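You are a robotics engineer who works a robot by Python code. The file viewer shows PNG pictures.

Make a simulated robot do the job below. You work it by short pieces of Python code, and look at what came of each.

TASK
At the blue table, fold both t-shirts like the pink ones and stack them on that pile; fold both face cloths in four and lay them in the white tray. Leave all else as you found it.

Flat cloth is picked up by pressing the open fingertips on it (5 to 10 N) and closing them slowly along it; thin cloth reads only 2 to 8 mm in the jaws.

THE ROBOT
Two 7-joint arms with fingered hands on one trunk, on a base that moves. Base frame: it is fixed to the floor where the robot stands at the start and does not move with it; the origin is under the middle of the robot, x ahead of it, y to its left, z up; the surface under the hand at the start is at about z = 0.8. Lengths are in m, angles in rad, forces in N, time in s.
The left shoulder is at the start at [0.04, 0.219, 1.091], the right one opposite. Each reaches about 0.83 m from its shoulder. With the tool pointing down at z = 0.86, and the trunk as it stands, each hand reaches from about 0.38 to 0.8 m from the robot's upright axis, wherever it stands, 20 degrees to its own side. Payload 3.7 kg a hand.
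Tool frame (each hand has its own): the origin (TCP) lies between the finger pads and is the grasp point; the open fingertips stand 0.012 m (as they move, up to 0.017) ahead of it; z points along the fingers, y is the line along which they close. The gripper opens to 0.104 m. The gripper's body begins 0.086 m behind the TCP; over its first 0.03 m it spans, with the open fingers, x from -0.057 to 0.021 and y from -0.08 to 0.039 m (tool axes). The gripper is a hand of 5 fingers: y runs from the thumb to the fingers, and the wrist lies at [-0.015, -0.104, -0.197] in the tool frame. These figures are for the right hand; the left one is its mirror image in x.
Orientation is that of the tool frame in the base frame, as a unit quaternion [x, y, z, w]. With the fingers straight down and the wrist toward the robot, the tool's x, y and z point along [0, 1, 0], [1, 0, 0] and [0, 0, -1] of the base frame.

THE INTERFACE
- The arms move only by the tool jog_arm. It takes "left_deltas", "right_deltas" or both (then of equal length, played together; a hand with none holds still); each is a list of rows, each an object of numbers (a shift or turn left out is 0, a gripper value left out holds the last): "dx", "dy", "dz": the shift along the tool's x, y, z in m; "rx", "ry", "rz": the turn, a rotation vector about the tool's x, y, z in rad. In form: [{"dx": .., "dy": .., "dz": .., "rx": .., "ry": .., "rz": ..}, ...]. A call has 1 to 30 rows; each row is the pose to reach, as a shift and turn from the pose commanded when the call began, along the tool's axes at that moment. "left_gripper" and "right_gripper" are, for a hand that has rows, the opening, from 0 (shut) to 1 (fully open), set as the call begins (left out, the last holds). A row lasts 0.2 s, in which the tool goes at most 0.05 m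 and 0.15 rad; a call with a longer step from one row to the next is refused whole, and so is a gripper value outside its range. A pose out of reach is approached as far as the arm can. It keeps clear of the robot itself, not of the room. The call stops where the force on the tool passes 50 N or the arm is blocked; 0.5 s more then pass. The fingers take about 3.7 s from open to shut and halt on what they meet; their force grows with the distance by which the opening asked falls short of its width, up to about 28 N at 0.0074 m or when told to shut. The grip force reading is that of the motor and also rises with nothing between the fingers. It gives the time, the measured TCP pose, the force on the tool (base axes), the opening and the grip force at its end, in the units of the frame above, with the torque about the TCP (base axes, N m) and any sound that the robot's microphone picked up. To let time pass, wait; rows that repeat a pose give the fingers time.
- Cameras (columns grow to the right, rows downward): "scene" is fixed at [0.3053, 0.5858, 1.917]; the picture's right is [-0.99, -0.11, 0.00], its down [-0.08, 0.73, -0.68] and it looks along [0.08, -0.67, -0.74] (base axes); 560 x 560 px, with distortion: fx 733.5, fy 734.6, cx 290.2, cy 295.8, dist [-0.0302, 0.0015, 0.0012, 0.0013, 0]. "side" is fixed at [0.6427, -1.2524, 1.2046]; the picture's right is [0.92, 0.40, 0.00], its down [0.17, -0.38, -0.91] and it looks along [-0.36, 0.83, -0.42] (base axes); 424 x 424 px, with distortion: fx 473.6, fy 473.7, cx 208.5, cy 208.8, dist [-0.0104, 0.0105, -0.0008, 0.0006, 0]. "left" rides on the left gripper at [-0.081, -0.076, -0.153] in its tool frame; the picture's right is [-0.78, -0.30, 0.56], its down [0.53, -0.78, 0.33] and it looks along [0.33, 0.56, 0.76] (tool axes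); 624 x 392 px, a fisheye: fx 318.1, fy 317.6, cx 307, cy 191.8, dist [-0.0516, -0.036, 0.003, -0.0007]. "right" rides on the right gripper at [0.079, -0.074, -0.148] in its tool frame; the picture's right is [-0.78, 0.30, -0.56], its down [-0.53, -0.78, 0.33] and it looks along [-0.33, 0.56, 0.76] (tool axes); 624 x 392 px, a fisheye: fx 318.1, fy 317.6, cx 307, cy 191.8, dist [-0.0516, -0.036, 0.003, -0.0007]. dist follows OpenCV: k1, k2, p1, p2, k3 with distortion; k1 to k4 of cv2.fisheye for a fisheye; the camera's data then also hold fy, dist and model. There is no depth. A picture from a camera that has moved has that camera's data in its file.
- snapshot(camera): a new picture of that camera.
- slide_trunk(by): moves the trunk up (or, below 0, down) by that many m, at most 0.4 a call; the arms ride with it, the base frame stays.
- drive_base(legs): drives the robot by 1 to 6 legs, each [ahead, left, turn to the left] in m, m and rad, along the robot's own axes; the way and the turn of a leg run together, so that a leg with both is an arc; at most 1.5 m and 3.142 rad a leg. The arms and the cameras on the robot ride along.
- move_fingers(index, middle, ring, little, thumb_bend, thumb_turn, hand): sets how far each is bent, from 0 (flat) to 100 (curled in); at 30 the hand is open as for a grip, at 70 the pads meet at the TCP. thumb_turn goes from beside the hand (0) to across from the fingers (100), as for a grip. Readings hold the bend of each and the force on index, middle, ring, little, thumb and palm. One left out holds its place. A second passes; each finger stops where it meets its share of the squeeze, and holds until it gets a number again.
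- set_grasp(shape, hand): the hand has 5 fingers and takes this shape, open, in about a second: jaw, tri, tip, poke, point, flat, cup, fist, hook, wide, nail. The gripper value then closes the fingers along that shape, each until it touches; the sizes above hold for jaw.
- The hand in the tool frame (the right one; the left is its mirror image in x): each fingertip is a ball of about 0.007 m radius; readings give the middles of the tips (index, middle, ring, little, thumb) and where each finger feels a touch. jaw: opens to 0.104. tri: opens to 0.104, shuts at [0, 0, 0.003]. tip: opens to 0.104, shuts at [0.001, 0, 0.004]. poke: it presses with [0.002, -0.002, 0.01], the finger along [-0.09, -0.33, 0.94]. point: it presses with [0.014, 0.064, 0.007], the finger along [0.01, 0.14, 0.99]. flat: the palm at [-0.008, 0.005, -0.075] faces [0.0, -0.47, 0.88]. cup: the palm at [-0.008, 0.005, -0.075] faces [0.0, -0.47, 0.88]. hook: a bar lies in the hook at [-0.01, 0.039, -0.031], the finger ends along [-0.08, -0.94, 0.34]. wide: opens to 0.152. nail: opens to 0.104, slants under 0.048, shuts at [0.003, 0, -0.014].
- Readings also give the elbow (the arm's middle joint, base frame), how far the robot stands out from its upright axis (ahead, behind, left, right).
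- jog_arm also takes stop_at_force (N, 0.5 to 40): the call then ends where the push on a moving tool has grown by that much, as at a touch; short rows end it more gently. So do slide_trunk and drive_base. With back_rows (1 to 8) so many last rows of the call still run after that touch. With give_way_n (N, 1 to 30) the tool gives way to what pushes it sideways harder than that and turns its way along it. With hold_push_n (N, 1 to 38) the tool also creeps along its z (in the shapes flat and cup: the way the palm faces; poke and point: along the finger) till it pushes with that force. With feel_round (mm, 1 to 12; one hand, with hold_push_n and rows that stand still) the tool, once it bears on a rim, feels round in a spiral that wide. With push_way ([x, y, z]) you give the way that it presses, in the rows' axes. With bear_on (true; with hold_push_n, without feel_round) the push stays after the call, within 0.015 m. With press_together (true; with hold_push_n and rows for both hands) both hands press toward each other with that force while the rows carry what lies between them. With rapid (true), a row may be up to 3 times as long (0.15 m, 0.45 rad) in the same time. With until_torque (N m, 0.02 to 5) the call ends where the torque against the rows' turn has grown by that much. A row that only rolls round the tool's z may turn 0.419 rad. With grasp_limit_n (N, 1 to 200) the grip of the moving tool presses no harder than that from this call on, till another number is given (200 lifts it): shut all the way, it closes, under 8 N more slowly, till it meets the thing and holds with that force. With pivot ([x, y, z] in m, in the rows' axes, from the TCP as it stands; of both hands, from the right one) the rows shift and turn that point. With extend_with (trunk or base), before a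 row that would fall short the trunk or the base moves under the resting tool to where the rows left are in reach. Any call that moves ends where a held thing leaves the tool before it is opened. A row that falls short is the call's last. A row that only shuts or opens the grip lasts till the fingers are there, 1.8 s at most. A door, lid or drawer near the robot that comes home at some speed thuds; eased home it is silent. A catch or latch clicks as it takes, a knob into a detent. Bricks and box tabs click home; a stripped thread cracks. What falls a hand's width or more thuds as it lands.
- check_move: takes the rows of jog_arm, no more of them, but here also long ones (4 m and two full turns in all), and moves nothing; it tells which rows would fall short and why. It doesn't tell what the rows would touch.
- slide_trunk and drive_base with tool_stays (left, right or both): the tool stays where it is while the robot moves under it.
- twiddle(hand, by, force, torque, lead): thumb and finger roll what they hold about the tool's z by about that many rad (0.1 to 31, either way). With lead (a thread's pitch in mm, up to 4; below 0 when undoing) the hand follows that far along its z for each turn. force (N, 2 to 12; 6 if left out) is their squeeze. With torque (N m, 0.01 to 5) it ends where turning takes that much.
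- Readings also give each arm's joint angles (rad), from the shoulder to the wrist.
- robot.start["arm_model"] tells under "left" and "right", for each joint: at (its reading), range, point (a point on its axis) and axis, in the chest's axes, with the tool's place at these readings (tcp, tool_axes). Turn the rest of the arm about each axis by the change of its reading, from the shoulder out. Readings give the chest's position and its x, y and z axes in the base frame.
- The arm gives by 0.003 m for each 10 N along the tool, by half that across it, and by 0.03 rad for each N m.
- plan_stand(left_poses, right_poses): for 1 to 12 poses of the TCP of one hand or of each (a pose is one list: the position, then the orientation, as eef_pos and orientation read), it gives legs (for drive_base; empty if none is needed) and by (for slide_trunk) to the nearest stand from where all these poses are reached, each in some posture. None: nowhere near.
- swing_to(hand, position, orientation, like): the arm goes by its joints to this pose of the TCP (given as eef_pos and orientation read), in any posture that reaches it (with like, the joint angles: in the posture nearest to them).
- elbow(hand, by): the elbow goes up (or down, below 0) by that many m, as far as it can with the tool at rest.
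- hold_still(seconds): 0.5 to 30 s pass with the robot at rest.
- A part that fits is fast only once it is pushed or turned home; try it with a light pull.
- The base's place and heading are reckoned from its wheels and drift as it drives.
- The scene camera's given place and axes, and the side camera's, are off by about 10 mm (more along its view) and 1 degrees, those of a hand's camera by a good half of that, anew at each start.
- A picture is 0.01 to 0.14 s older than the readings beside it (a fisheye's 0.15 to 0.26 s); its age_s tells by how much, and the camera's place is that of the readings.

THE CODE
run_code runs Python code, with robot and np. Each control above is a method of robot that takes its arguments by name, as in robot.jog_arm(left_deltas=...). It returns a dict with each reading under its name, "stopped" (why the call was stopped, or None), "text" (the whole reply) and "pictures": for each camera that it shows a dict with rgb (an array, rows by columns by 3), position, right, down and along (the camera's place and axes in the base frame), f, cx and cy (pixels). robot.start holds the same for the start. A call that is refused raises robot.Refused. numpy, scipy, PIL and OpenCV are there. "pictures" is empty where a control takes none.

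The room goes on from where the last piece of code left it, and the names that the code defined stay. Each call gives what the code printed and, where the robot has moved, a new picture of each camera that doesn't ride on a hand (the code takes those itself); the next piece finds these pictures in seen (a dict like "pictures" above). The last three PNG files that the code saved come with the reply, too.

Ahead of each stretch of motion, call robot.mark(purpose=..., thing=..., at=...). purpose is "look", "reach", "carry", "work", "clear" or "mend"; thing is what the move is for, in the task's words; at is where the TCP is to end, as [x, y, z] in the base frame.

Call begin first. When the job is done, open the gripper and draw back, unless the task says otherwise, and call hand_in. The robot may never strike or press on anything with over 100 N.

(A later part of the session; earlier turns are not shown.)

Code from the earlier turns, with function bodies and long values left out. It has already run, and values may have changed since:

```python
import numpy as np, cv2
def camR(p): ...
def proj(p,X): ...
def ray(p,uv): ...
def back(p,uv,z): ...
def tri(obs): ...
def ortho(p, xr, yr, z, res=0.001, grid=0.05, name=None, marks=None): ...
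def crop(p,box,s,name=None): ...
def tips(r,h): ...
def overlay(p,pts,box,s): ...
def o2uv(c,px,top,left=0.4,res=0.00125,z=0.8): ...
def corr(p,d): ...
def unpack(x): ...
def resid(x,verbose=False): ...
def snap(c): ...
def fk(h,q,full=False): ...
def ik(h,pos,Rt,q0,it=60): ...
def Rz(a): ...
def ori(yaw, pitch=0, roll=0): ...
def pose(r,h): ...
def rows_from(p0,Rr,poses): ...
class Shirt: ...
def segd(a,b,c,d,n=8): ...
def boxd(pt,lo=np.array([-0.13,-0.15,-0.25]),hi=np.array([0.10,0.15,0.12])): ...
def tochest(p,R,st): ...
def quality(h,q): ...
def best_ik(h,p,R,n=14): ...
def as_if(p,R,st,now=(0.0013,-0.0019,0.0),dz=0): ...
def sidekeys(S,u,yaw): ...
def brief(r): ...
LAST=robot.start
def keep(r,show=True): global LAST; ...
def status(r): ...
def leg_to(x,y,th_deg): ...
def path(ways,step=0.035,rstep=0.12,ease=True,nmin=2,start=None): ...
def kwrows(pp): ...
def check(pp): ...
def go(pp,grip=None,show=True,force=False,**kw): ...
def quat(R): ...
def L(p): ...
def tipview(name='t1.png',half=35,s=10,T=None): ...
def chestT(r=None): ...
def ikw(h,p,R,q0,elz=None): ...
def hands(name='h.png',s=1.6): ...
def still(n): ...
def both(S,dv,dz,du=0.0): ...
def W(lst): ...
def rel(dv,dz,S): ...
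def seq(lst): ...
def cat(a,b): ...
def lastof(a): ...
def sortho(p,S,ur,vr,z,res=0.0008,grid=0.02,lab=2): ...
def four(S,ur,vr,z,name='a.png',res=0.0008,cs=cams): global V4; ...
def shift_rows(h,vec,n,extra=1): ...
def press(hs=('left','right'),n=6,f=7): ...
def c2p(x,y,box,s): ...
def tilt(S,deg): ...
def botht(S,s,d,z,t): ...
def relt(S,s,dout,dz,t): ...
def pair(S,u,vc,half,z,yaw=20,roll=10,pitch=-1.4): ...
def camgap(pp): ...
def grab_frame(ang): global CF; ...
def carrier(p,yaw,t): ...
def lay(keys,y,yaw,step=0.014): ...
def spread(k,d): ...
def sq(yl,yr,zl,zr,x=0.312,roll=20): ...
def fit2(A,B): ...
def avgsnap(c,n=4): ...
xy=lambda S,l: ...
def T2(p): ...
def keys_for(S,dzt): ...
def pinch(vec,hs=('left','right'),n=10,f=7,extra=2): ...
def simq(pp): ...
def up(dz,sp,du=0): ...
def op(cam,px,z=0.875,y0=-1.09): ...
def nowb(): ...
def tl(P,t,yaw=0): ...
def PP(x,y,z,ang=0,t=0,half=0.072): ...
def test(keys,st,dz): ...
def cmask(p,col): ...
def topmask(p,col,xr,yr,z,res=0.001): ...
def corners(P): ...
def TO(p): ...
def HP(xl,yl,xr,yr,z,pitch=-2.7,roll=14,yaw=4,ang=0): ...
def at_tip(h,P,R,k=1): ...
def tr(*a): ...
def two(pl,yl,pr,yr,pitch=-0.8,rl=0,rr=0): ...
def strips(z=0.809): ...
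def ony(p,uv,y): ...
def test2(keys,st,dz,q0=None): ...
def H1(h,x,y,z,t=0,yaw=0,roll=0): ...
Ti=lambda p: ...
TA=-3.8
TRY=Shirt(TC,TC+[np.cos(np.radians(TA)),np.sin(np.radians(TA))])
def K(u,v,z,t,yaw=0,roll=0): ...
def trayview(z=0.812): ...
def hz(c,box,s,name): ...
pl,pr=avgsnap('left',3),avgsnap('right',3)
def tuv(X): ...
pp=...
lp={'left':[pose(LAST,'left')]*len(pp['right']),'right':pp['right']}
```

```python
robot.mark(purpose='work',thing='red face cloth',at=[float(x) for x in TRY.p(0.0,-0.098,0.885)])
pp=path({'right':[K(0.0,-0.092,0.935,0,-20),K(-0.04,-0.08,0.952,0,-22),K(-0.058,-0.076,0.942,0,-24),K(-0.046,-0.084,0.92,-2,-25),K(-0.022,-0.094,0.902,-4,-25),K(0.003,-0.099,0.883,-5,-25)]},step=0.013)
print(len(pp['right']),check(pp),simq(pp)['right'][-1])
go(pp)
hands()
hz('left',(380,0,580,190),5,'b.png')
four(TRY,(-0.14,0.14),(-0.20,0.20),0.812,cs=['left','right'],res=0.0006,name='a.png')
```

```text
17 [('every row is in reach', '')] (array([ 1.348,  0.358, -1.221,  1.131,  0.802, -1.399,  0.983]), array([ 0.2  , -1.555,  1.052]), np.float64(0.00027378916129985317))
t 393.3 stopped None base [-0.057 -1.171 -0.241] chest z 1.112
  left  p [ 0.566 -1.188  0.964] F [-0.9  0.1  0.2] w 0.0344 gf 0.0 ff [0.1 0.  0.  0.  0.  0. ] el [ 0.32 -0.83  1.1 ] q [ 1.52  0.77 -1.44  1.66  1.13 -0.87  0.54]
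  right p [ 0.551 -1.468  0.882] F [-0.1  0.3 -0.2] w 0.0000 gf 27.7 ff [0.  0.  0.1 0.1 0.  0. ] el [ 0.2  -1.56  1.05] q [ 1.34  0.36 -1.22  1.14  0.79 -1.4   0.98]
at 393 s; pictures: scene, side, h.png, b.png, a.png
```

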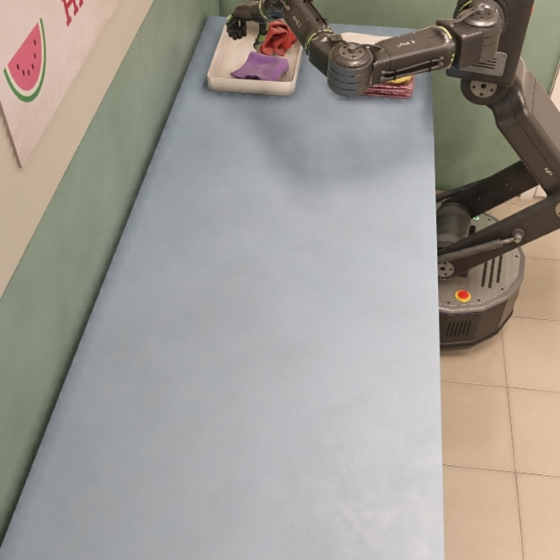

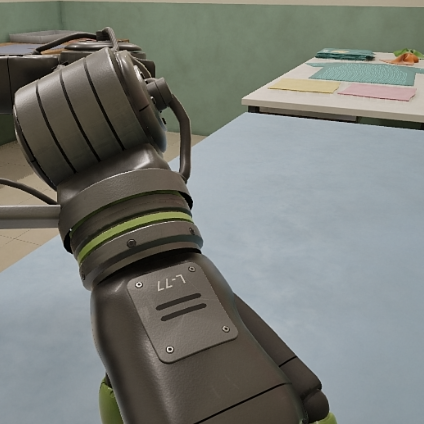

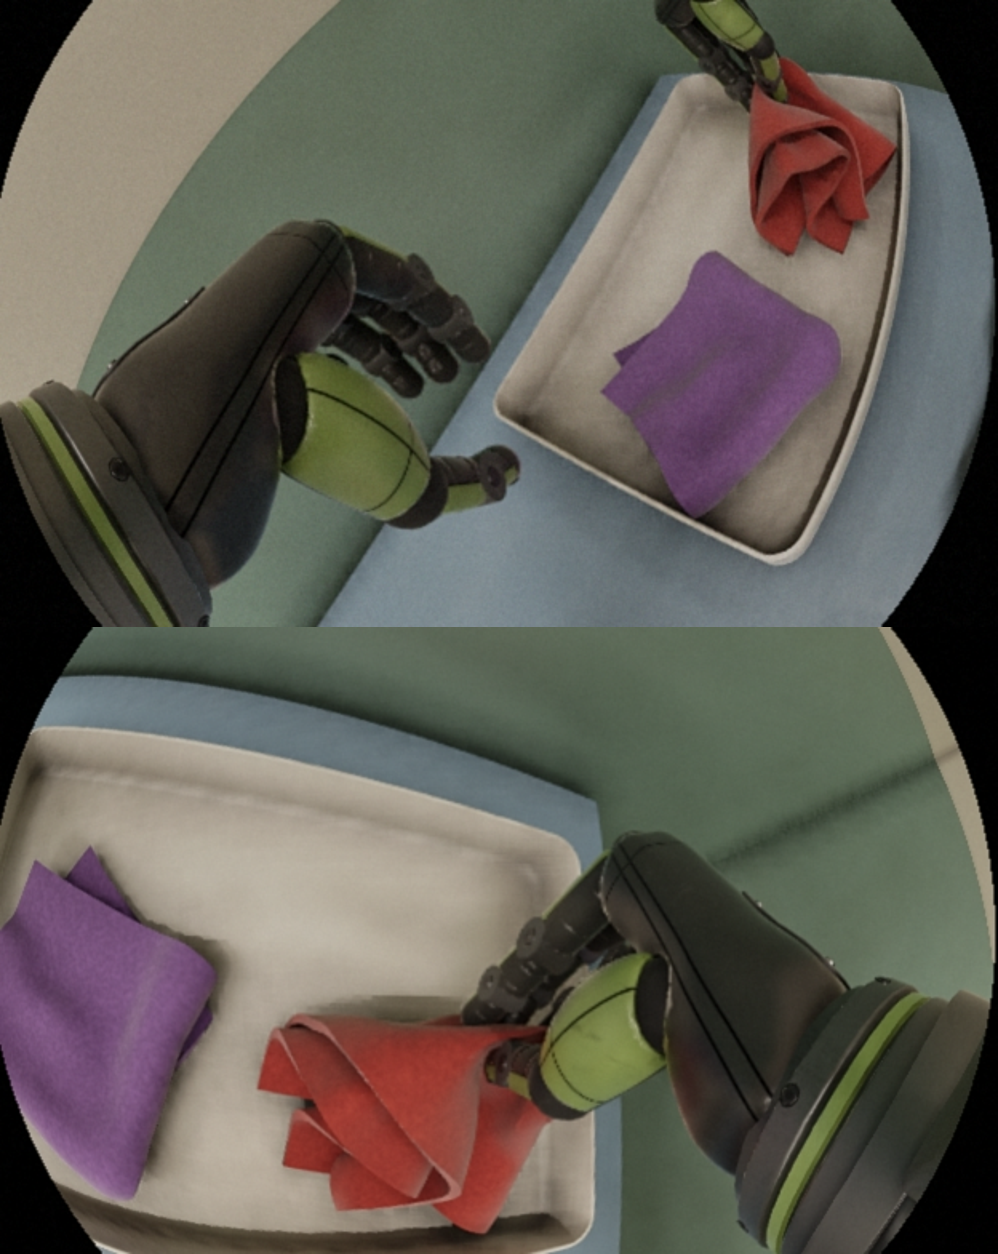

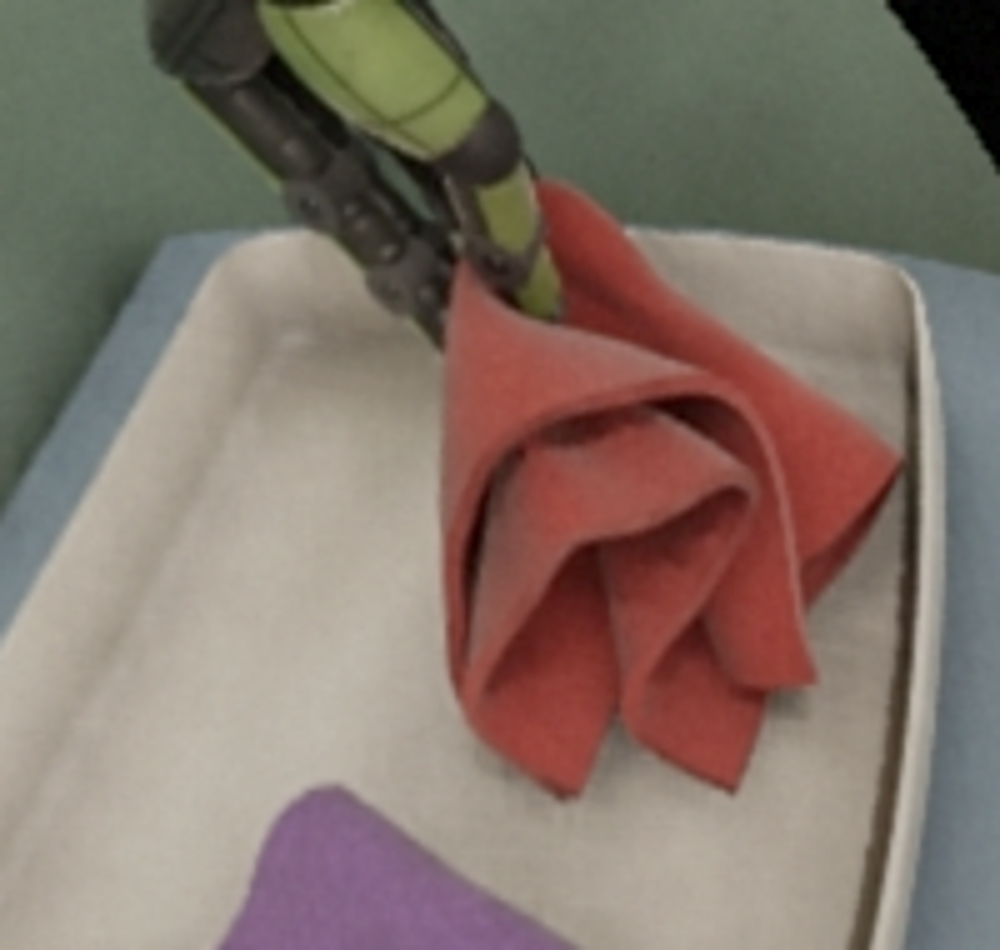

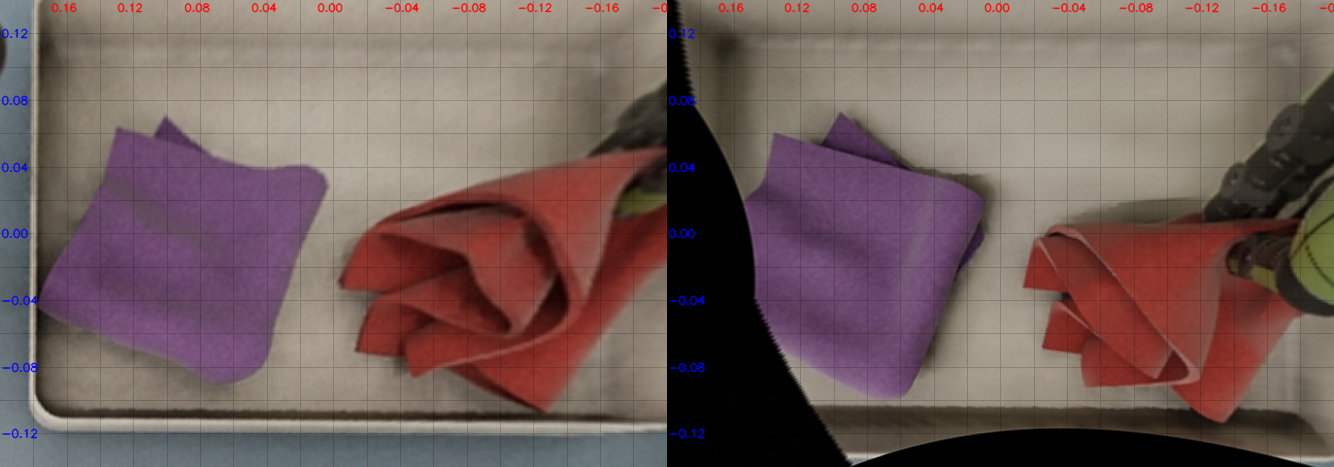

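```python
robot.mark(purpose='work',thing='red face cloth',at=[float(x) for x in TRY.p(0.058,-0.1,0.846)])
pp=path({'right':[K(0.035,-0.10,0.868,-3,-30),K(0.058,-0.10,0.848,0,-34)]},step=0.011)
print(len(pp['right']),check(pp),simq(pp)['right'][-1])
go(pp)
hands()
hz('left',(380,0,580,190),5,'b.png')
four(TRY,(-0.14,0.14),(-0.20,0.20),0.815,cs=['left','right'],res=0.0006,name='a.png')
```

```text
7 [('every row is in reach', '')] (array([ 1.352,  0.136, -1.262,  0.716,  0.667, -1.23 ,  1.059]), array([ 0.229, -1.49 ,  1.049]), np.float64(3.3304449436024494e-05))
t 395.3 stopped None base [-0.057 -1.171 -0.241] chest z 1.112
  left  p [ 0.566 -1.188  0.964] F [-0.5 -0.2  0.2] w 0.0344 gf 0.0 ff [0.  0.  0.1 0.1 0.  0. ] el [ 0.32 -0.83  1.1 ] q [ 1.52  0.77 -1.44  1.66  1.13 -0.87  0.54]
  right p [ 0.606 -1.473  0.849] F [-0.1  0.   0.2] w 0.0000 gf 28.0 ff [0. 0. 0. 0. 0. 0.] el [ 0.23 -1.49  1.05] q [ 1.35  0.13 -1.25  0.73  0.65 -1.24  1.06]
at 395 s; pictures: scene, side, h.png, b.png, a.png
```

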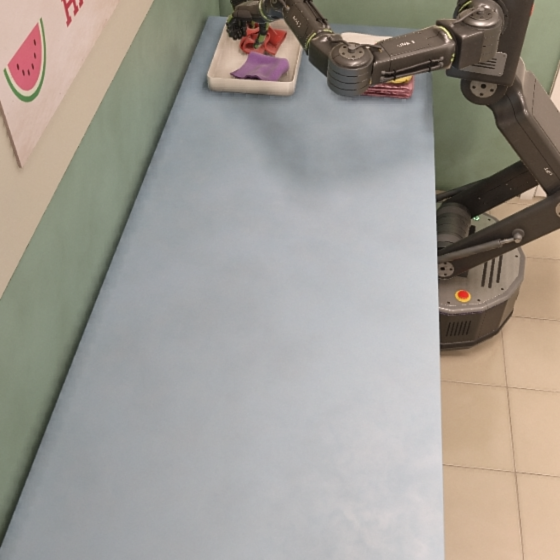

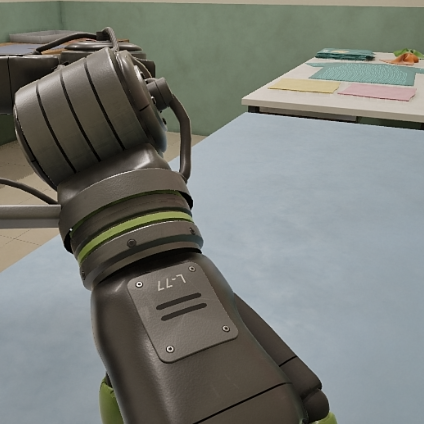

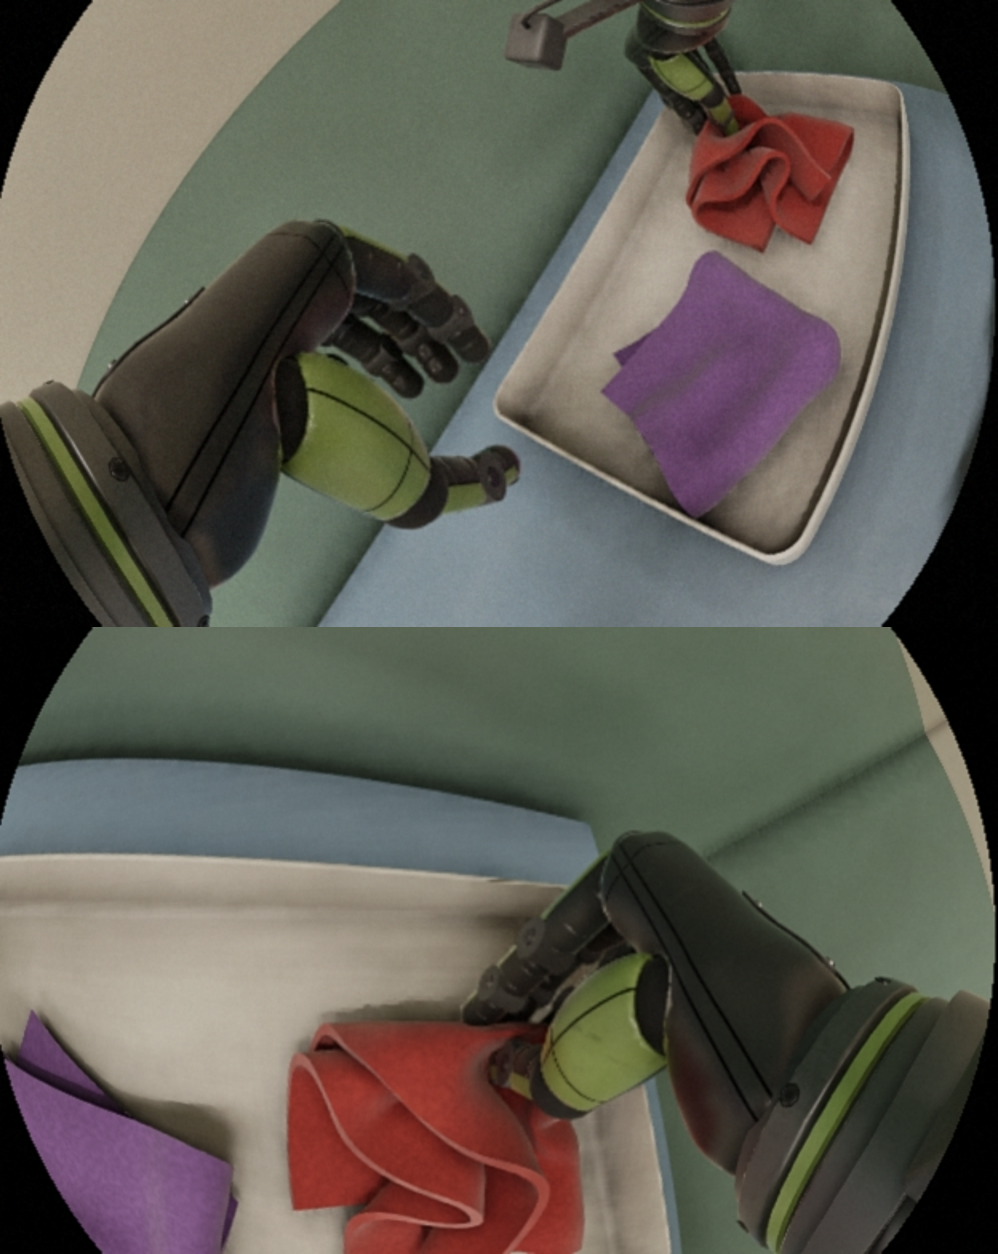

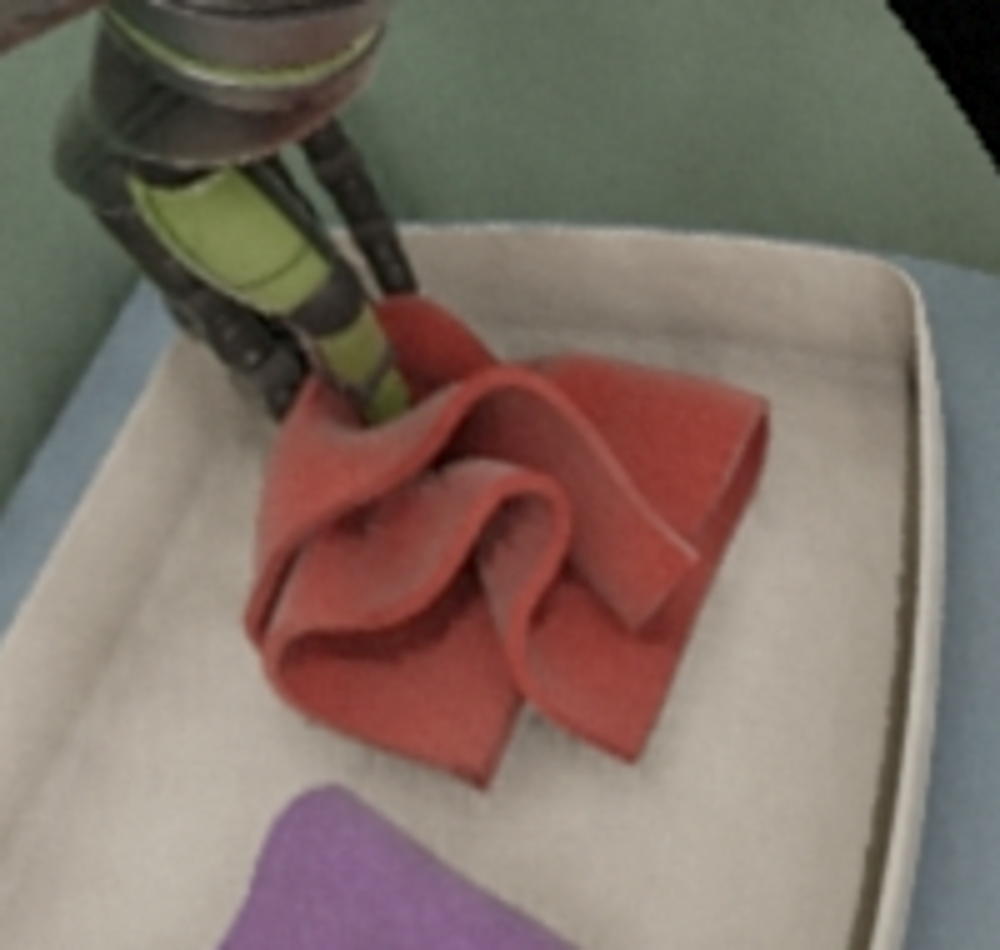

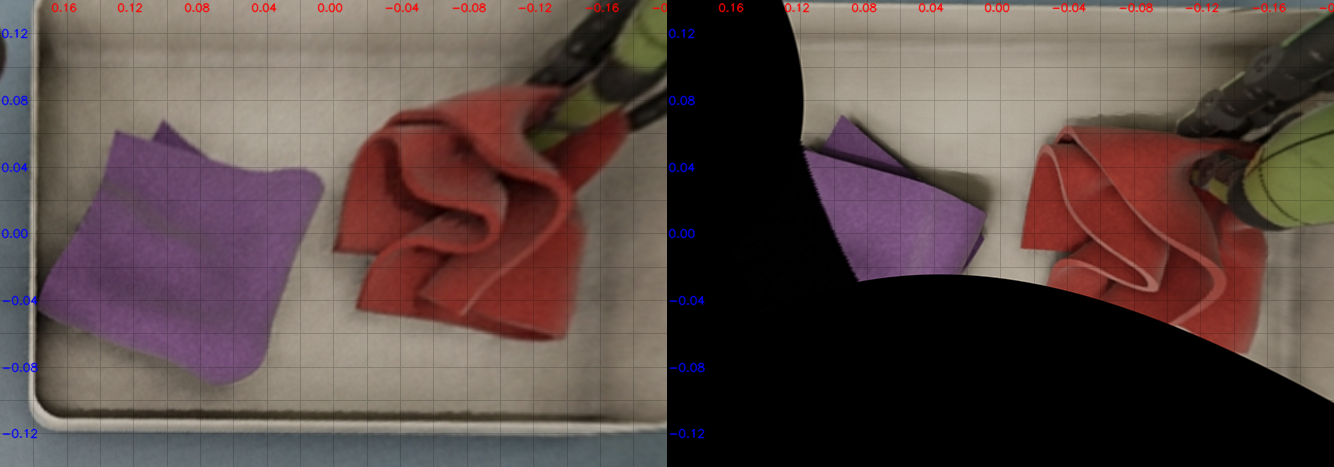

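```python
robot.mark(purpose='clear',thing='red face cloth',at=[float(x) for x in TRY.p(0.03,-0.09,0.92)])
a={'right':[K(0.058,-0.10,0.847,0,-34)]*3}
b=path({'right':[K(0.064,-0.103,0.862,3,-32),K(0.062,-0.10,0.895,6,-24),K(0.02,-0.085,0.925,6,-8)]},step=0.016,start=lastof(a))
pp=cat(a,b); print(check(pp))
go(pp,grip={'right':0.3})
hands()
hz('left',(380,0,580,190),5,'b.png')
four(TRY,(-0.14,0.14),(-0.20,0.20),0.815,cs=['left','right'],res=0.0006,name='a.png')
```

```text
[('every row is in reach', '')]
t 398.1 stopped None base [-0.057 -1.171 -0.241] chest z 1.112
  left  p [ 0.566 -1.189  0.964] F [-0.7 -0.1  0.4] w 0.0344 gf 0.0 ff [0. 0. 0. 0. 0. 0.] el [ 0.32 -0.83  1.1 ] q [ 1.52  0.77 -1.44  1.66  1.13 -0.87  0.54]
  right p [ 0.567 -1.456  0.925] F [0.  0.3 0. ] w 0.0322 gf 0.1 ff [0.  0.  0.1 0.  0.  0. ] el [ 0.18 -1.58  1.06] q [ 1.37  0.45 -1.22  1.3   0.8  -1.21  0.81]
at 398 s; pictures: scene, side, h.png, b.png, a.png
```

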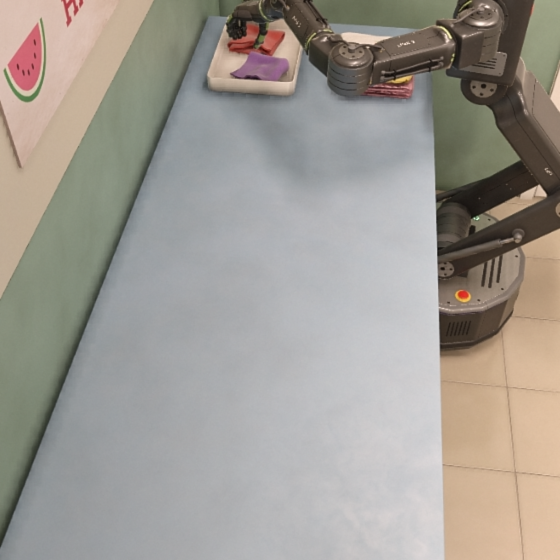

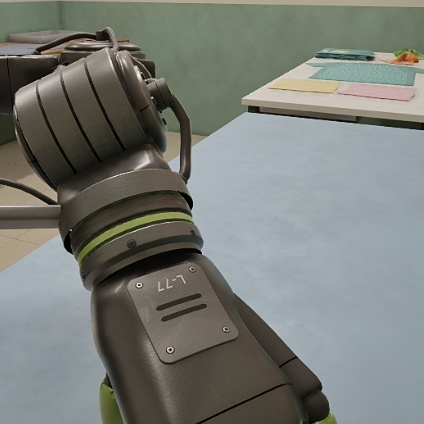

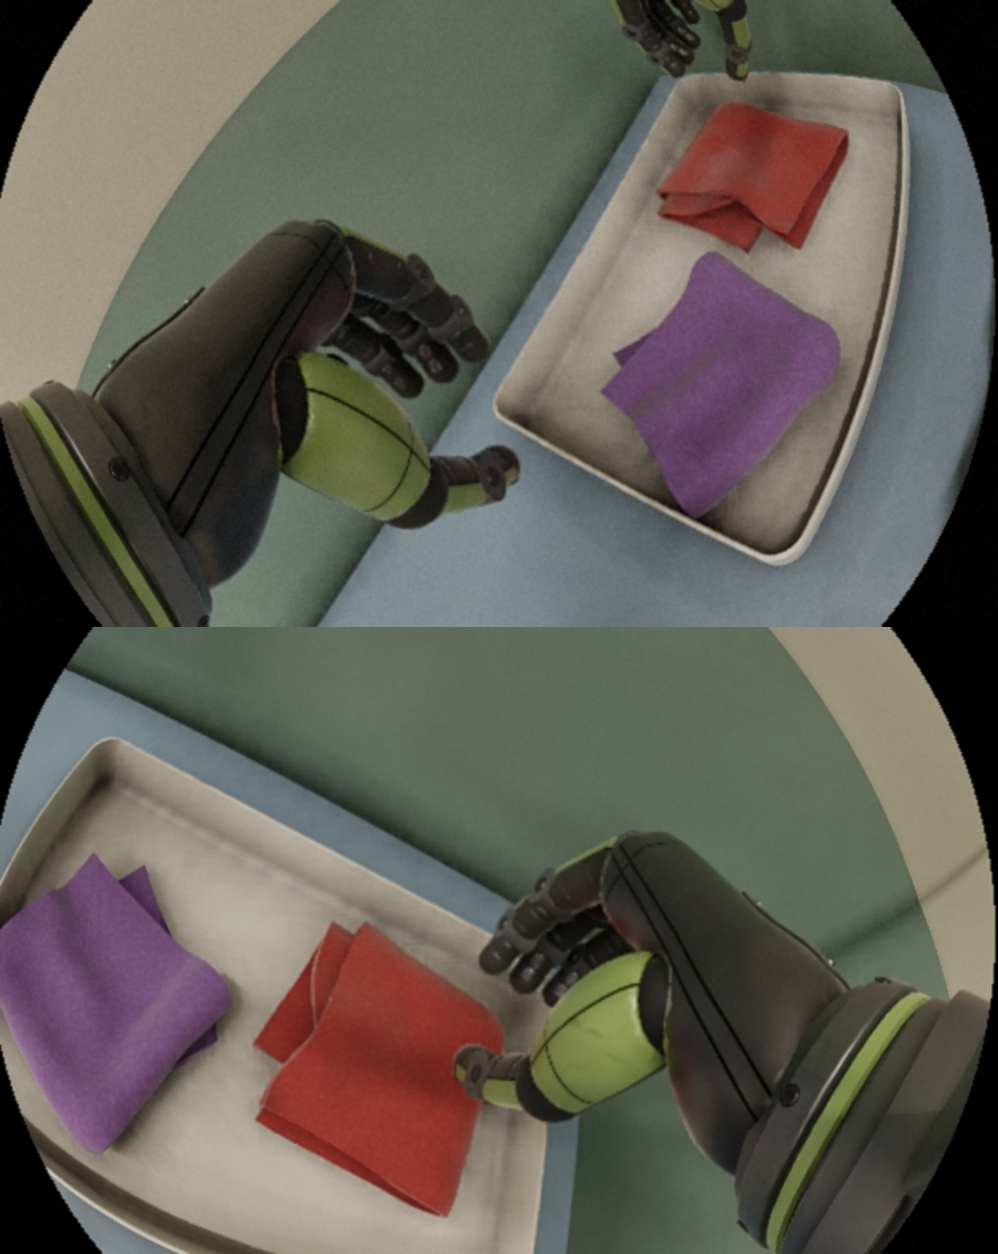

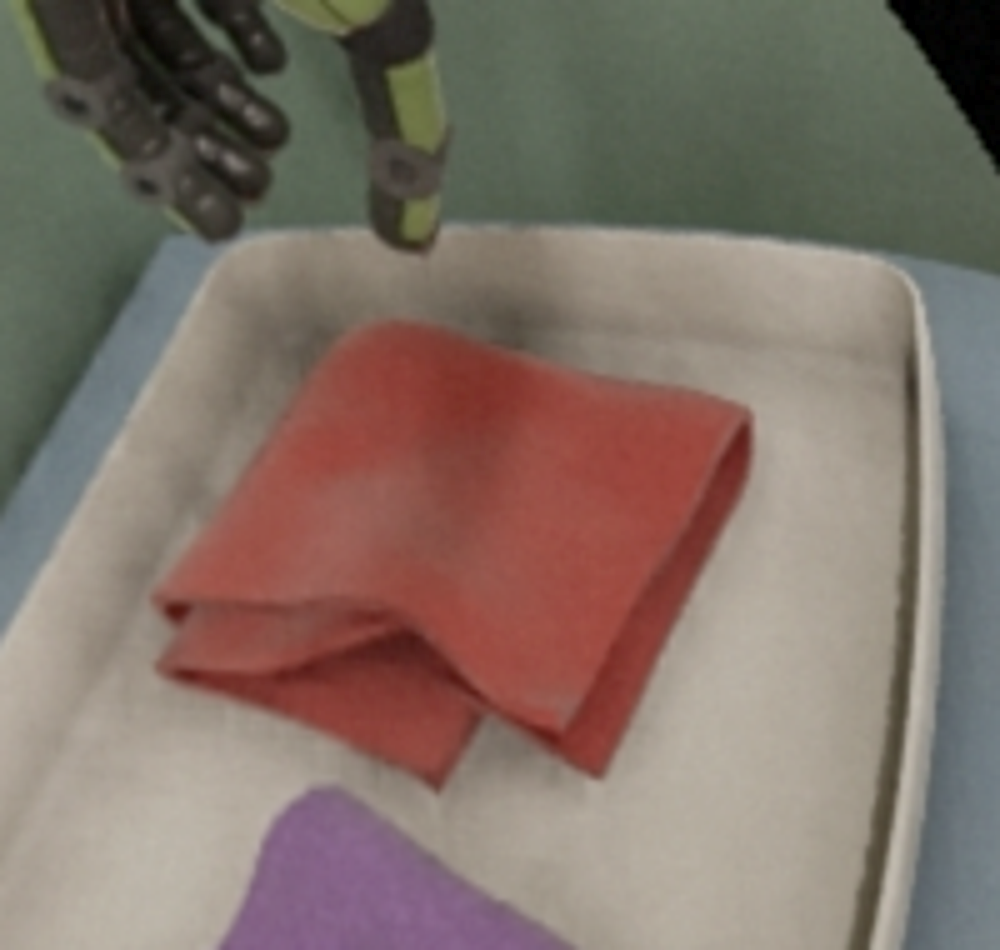

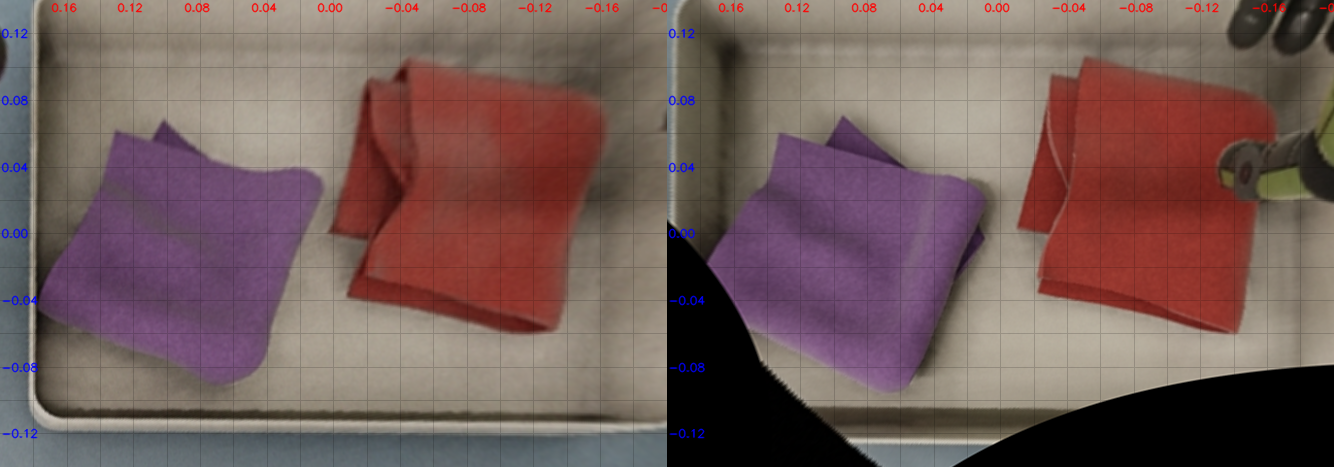

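```python
robot.mark(purpose='work',thing='red face cloth',at=[float(x) for x in TRY.p(-0.04,-0.075,0.822)])
Rr=ori(TA-11,7,3)
def FT(u,v,z,R=Rr): return at_tip('right',TRY.p(u,v,z),R)
pp=path({'right':[FT(-0.03,-0.084,0.88),FT(-0.038,-0.086,0.848),FT(-0.038,-0.086,0.829)]},step=0.016)
print(check(pp),simq(pp)['right'][-1])
go(pp,show=False)
press(('right',),n=5,f=4)
print(np.array([tuv(x) for x in tips(LAST,'right')]))
hz('left',(380,0,580,190),5,'b.png')
four(TRY,(-0.14,0.14),(-0.20,0.20),0.812,cs=['left','right'],res=0.0006,name='a.png')
```

```text
[('every row is in reach', '')] (array([ 1.218,  0.522, -1.242,  1.453,  0.867, -1.307,  0.935]), array([ 0.16 , -1.595,  1.02 ]), np.float64(8.720281200918245e-05))
t 403.1 stopped None base [-0.057 -1.171 -0.241] chest z 1.112
  left  p [ 0.566 -1.188  0.964] F [-0.7  0.   0.4] w 0.0344 gf 0.0 ff [0.  0.1 0.  0.  0.  0. ] el [ 0.32 -0.83  1.1 ] q [ 1.52  0.77 -1.44  1.66  1.13 -0.87  0.54]
  right p [ 0.49  -1.435  0.826] F [0.7 0.  2.9] w 0.0317 gf 0.1 ff [0.  0.1 0.  0.  0.  0. ] el [ 0.16 -1.6   1.02] q [ 1.21  0.52 -1.26  1.46  0.85 -1.29  0.95]
{'right': [-0.09, -0.09, -0.01]}
[[-0.035 -0.068  0.819]
 [-0.039 -0.086  0.819]
 [-0.042 -0.101  0.822]
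 [-0.042 -0.118  0.832]
 [-0.083 -0.065  0.826]]
at 403 s; pictures: scene, side, b.png, a.png
```

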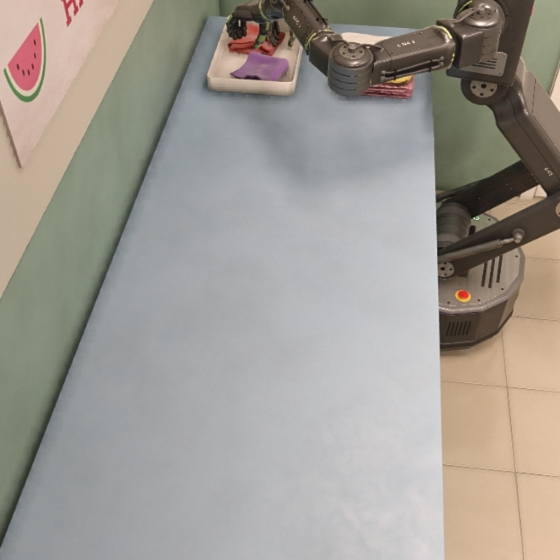

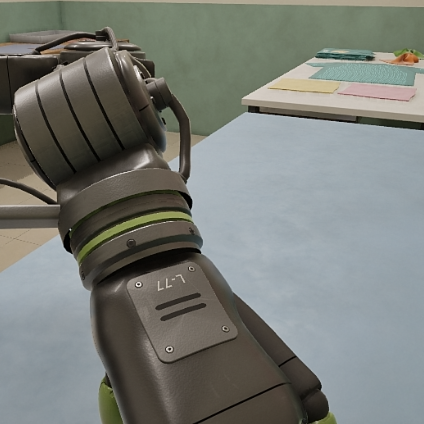

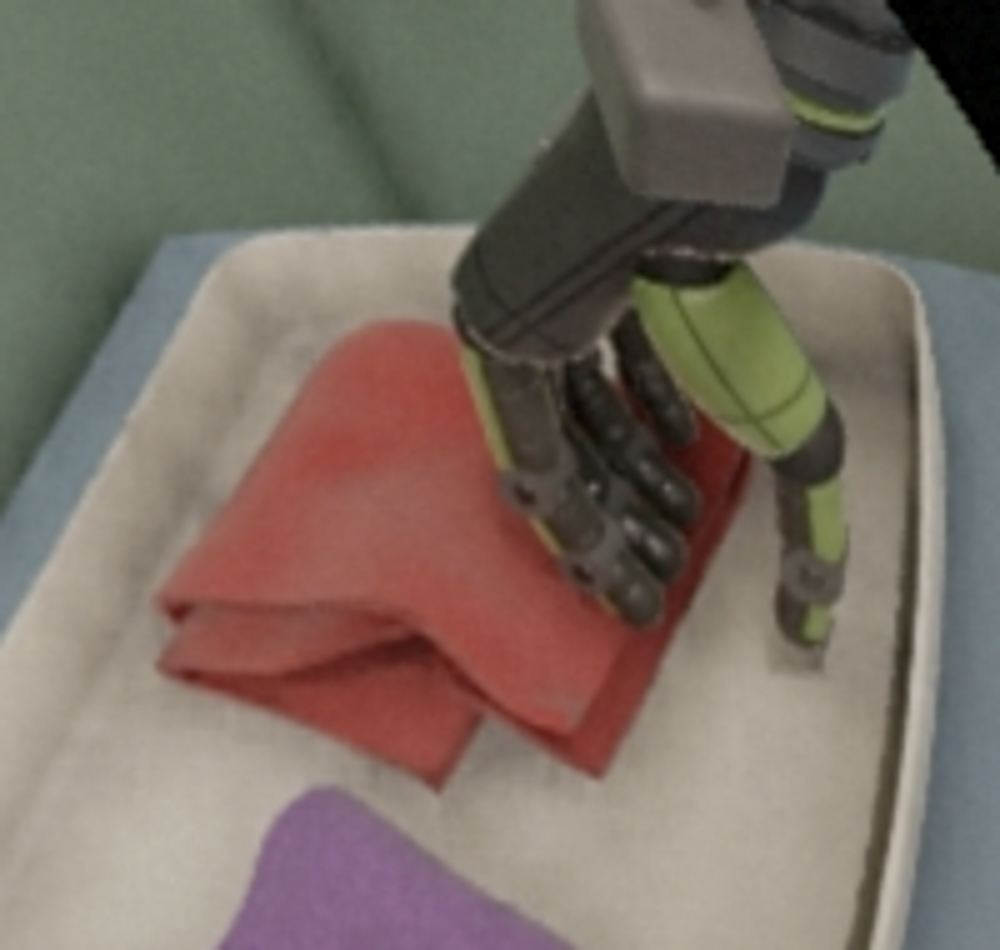

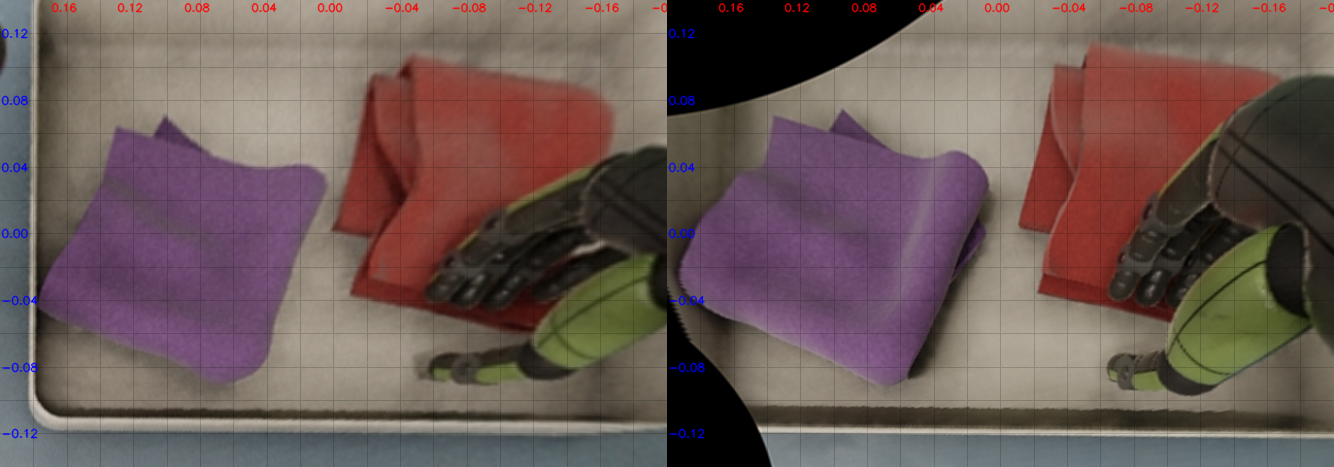

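```python
def slide(h,vec,n,f):
    d=pose(LAST,h)[1].T@np.array(vec)
    return keep(robot.jog_arm(**{h+'_deltas':[dict(dx=float(d[0]*s),dy=float(d[1]*s),dz=float(d[2]*s)) for s in np.linspace(0,1,n+1)[1:]]},hold_push_n=f))
slide('right',TRY.p(0.022,0.001,0)-TRY.p(0,0,0),6,3.5)
print(np.array([tuv(x) for x in tips(LAST,'right')]))
hz('left',(380,0,580,190),5,'b.png')
four(TRY,(-0.14,0.14),(-0.20,0.20),0.812,cs=['left','right'],res=0.0006,name='a.png')
```

```text
t 404.7 stopped None base [-0.057 -1.171 -0.241] chest z 1.112
  left  p [ 0.566 -1.188  0.964] F [-0.7 -0.2  0.2] w 0.0344 gf 0.0 ff [0.  0.1 0.  0.1 0.  0. ] el [ 0.32 -0.83  1.1 ] q [ 1.52  0.77 -1.44  1.66  1.13 -0.86  0.54]
  right p [ 0.512 -1.435  0.825] F [-1.3  0.3  4.3] w 0.0322 gf 0.1 ff [0.1 0.1 0.  0.1 0.1 0.1] el [ 0.17 -1.58  1.02] q [ 1.23  0.46 -1.26  1.34  0.86 -1.26  0.9 ]
[[-0.014 -0.067  0.818]
 [-0.019 -0.084  0.817]
 [-0.021 -0.102  0.819]
 [-0.021 -0.117  0.831]
 [-0.061 -0.064  0.825]]
at 405 s; pictures: scene, side, b.png, a.png
```

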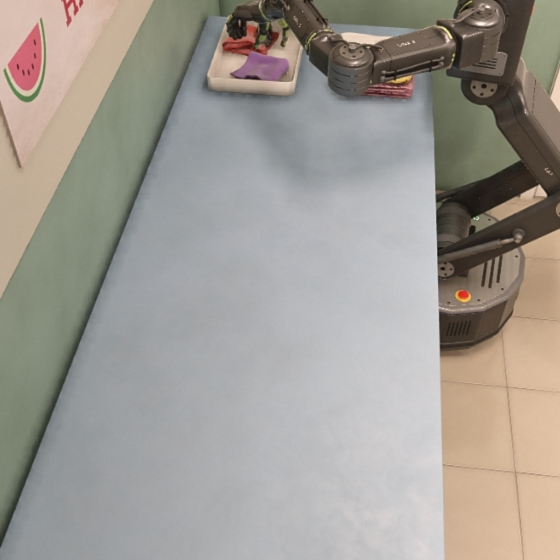

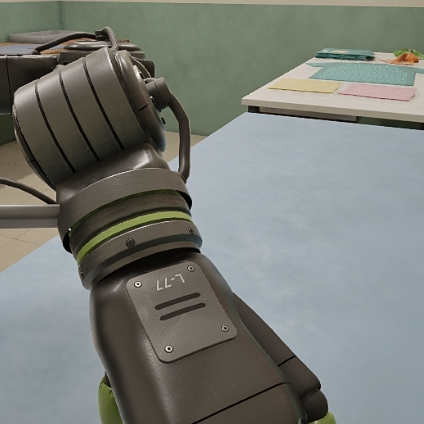

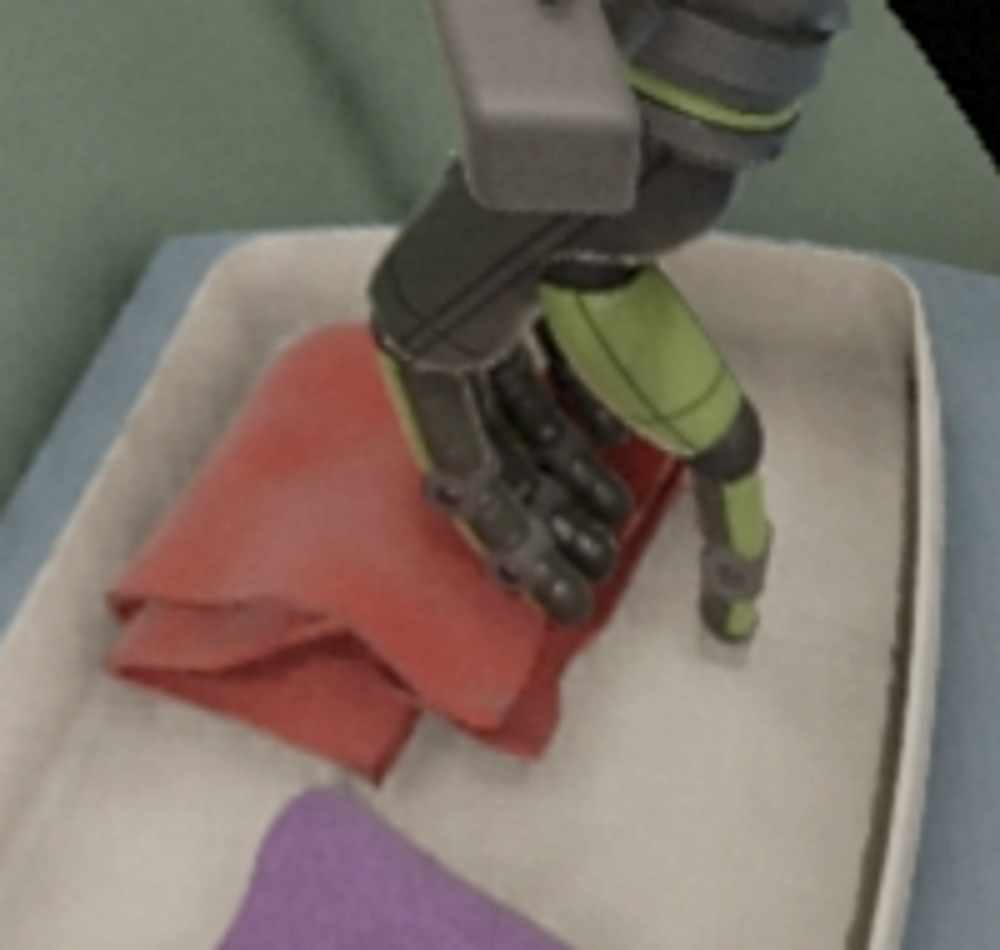

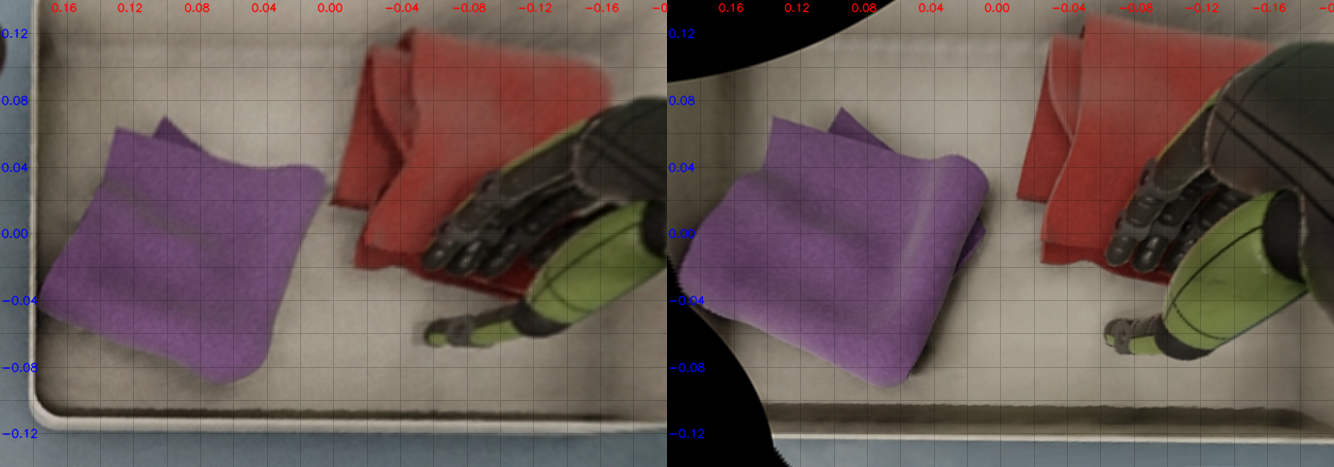

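```python
robot.mark(purpose='clear',thing='red face cloth',at=[0.45,-1.46,1.02])
p,R=pose(LAST,'right')
pp=path({'right':[(p+[0,0,0.05],R),K(-0.06,-0.085,0.96,0,-8),K(-0.10,-0.10,1.02,0,-4)],'left':[K(-0.01,0.185,0.975,12,-32),K(-0.06,0.19,1.0,5,-16),K(-0.10,0.19,1.02,0,-4)]},step=0.025)
print(len(pp['left']),camgap(pp),check(pp))
for h,o in simq(pp).items(): print(h,o[-1])
go(pp,grip={'left':1.0,'right':1.0})
hands()
crop(avgsnap('scene',5),(190,0,440,110),6,'b.png')
four(TRY,(-0.14,0.14),(-0.20,0.20),0.82,cs=['left','right'],res=0.0006,name='a.png')
```

```text
10 [0.178 0.176 0.175 0.162 0.151 0.141 0.132 0.127 0.122 0.121] [('every row is in reach', '')]
right (array([ 1.487,  0.689, -1.109,  1.719,  1.069, -1.551,  0.81 ]), array([ 0.136, -1.636,  1.1  ]), np.float64(0.00020909300662470053))
left (array([ 1.737,  0.648, -1.426,  1.897,  1.143, -1.609,  1.306]), array([ 0.33 , -0.858,  1.158]), np.float64(0.000271450362018311))
t 407.8 stopped None base [-0.057 -1.171 -0.241] chest z 1.111
  left  p [ 0.467 -1.174  1.021] F [-0.9  0.1  0. ] w 0.1017 gf 0.0 ff [0.  0.1 0.  0.1 0.  0. ] el [ 0.33 -0.86  1.16] q [ 1.76  0.66 -1.44  1.9   1.16 -1.6   1.31]
  right p [ 0.448 -1.463  1.018] F [-0.2  0.1 -0.4] w 0.1012 gf 0.0 ff [0.  0.  0.  0.  0.  0.1] el [ 0.14 -1.64  1.1 ] q [ 1.48  0.68 -1.09  1.72  1.07 -1.56  0.8 ]
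at 408 s; pictures: scene, side, h.png, b.png, a.png
```

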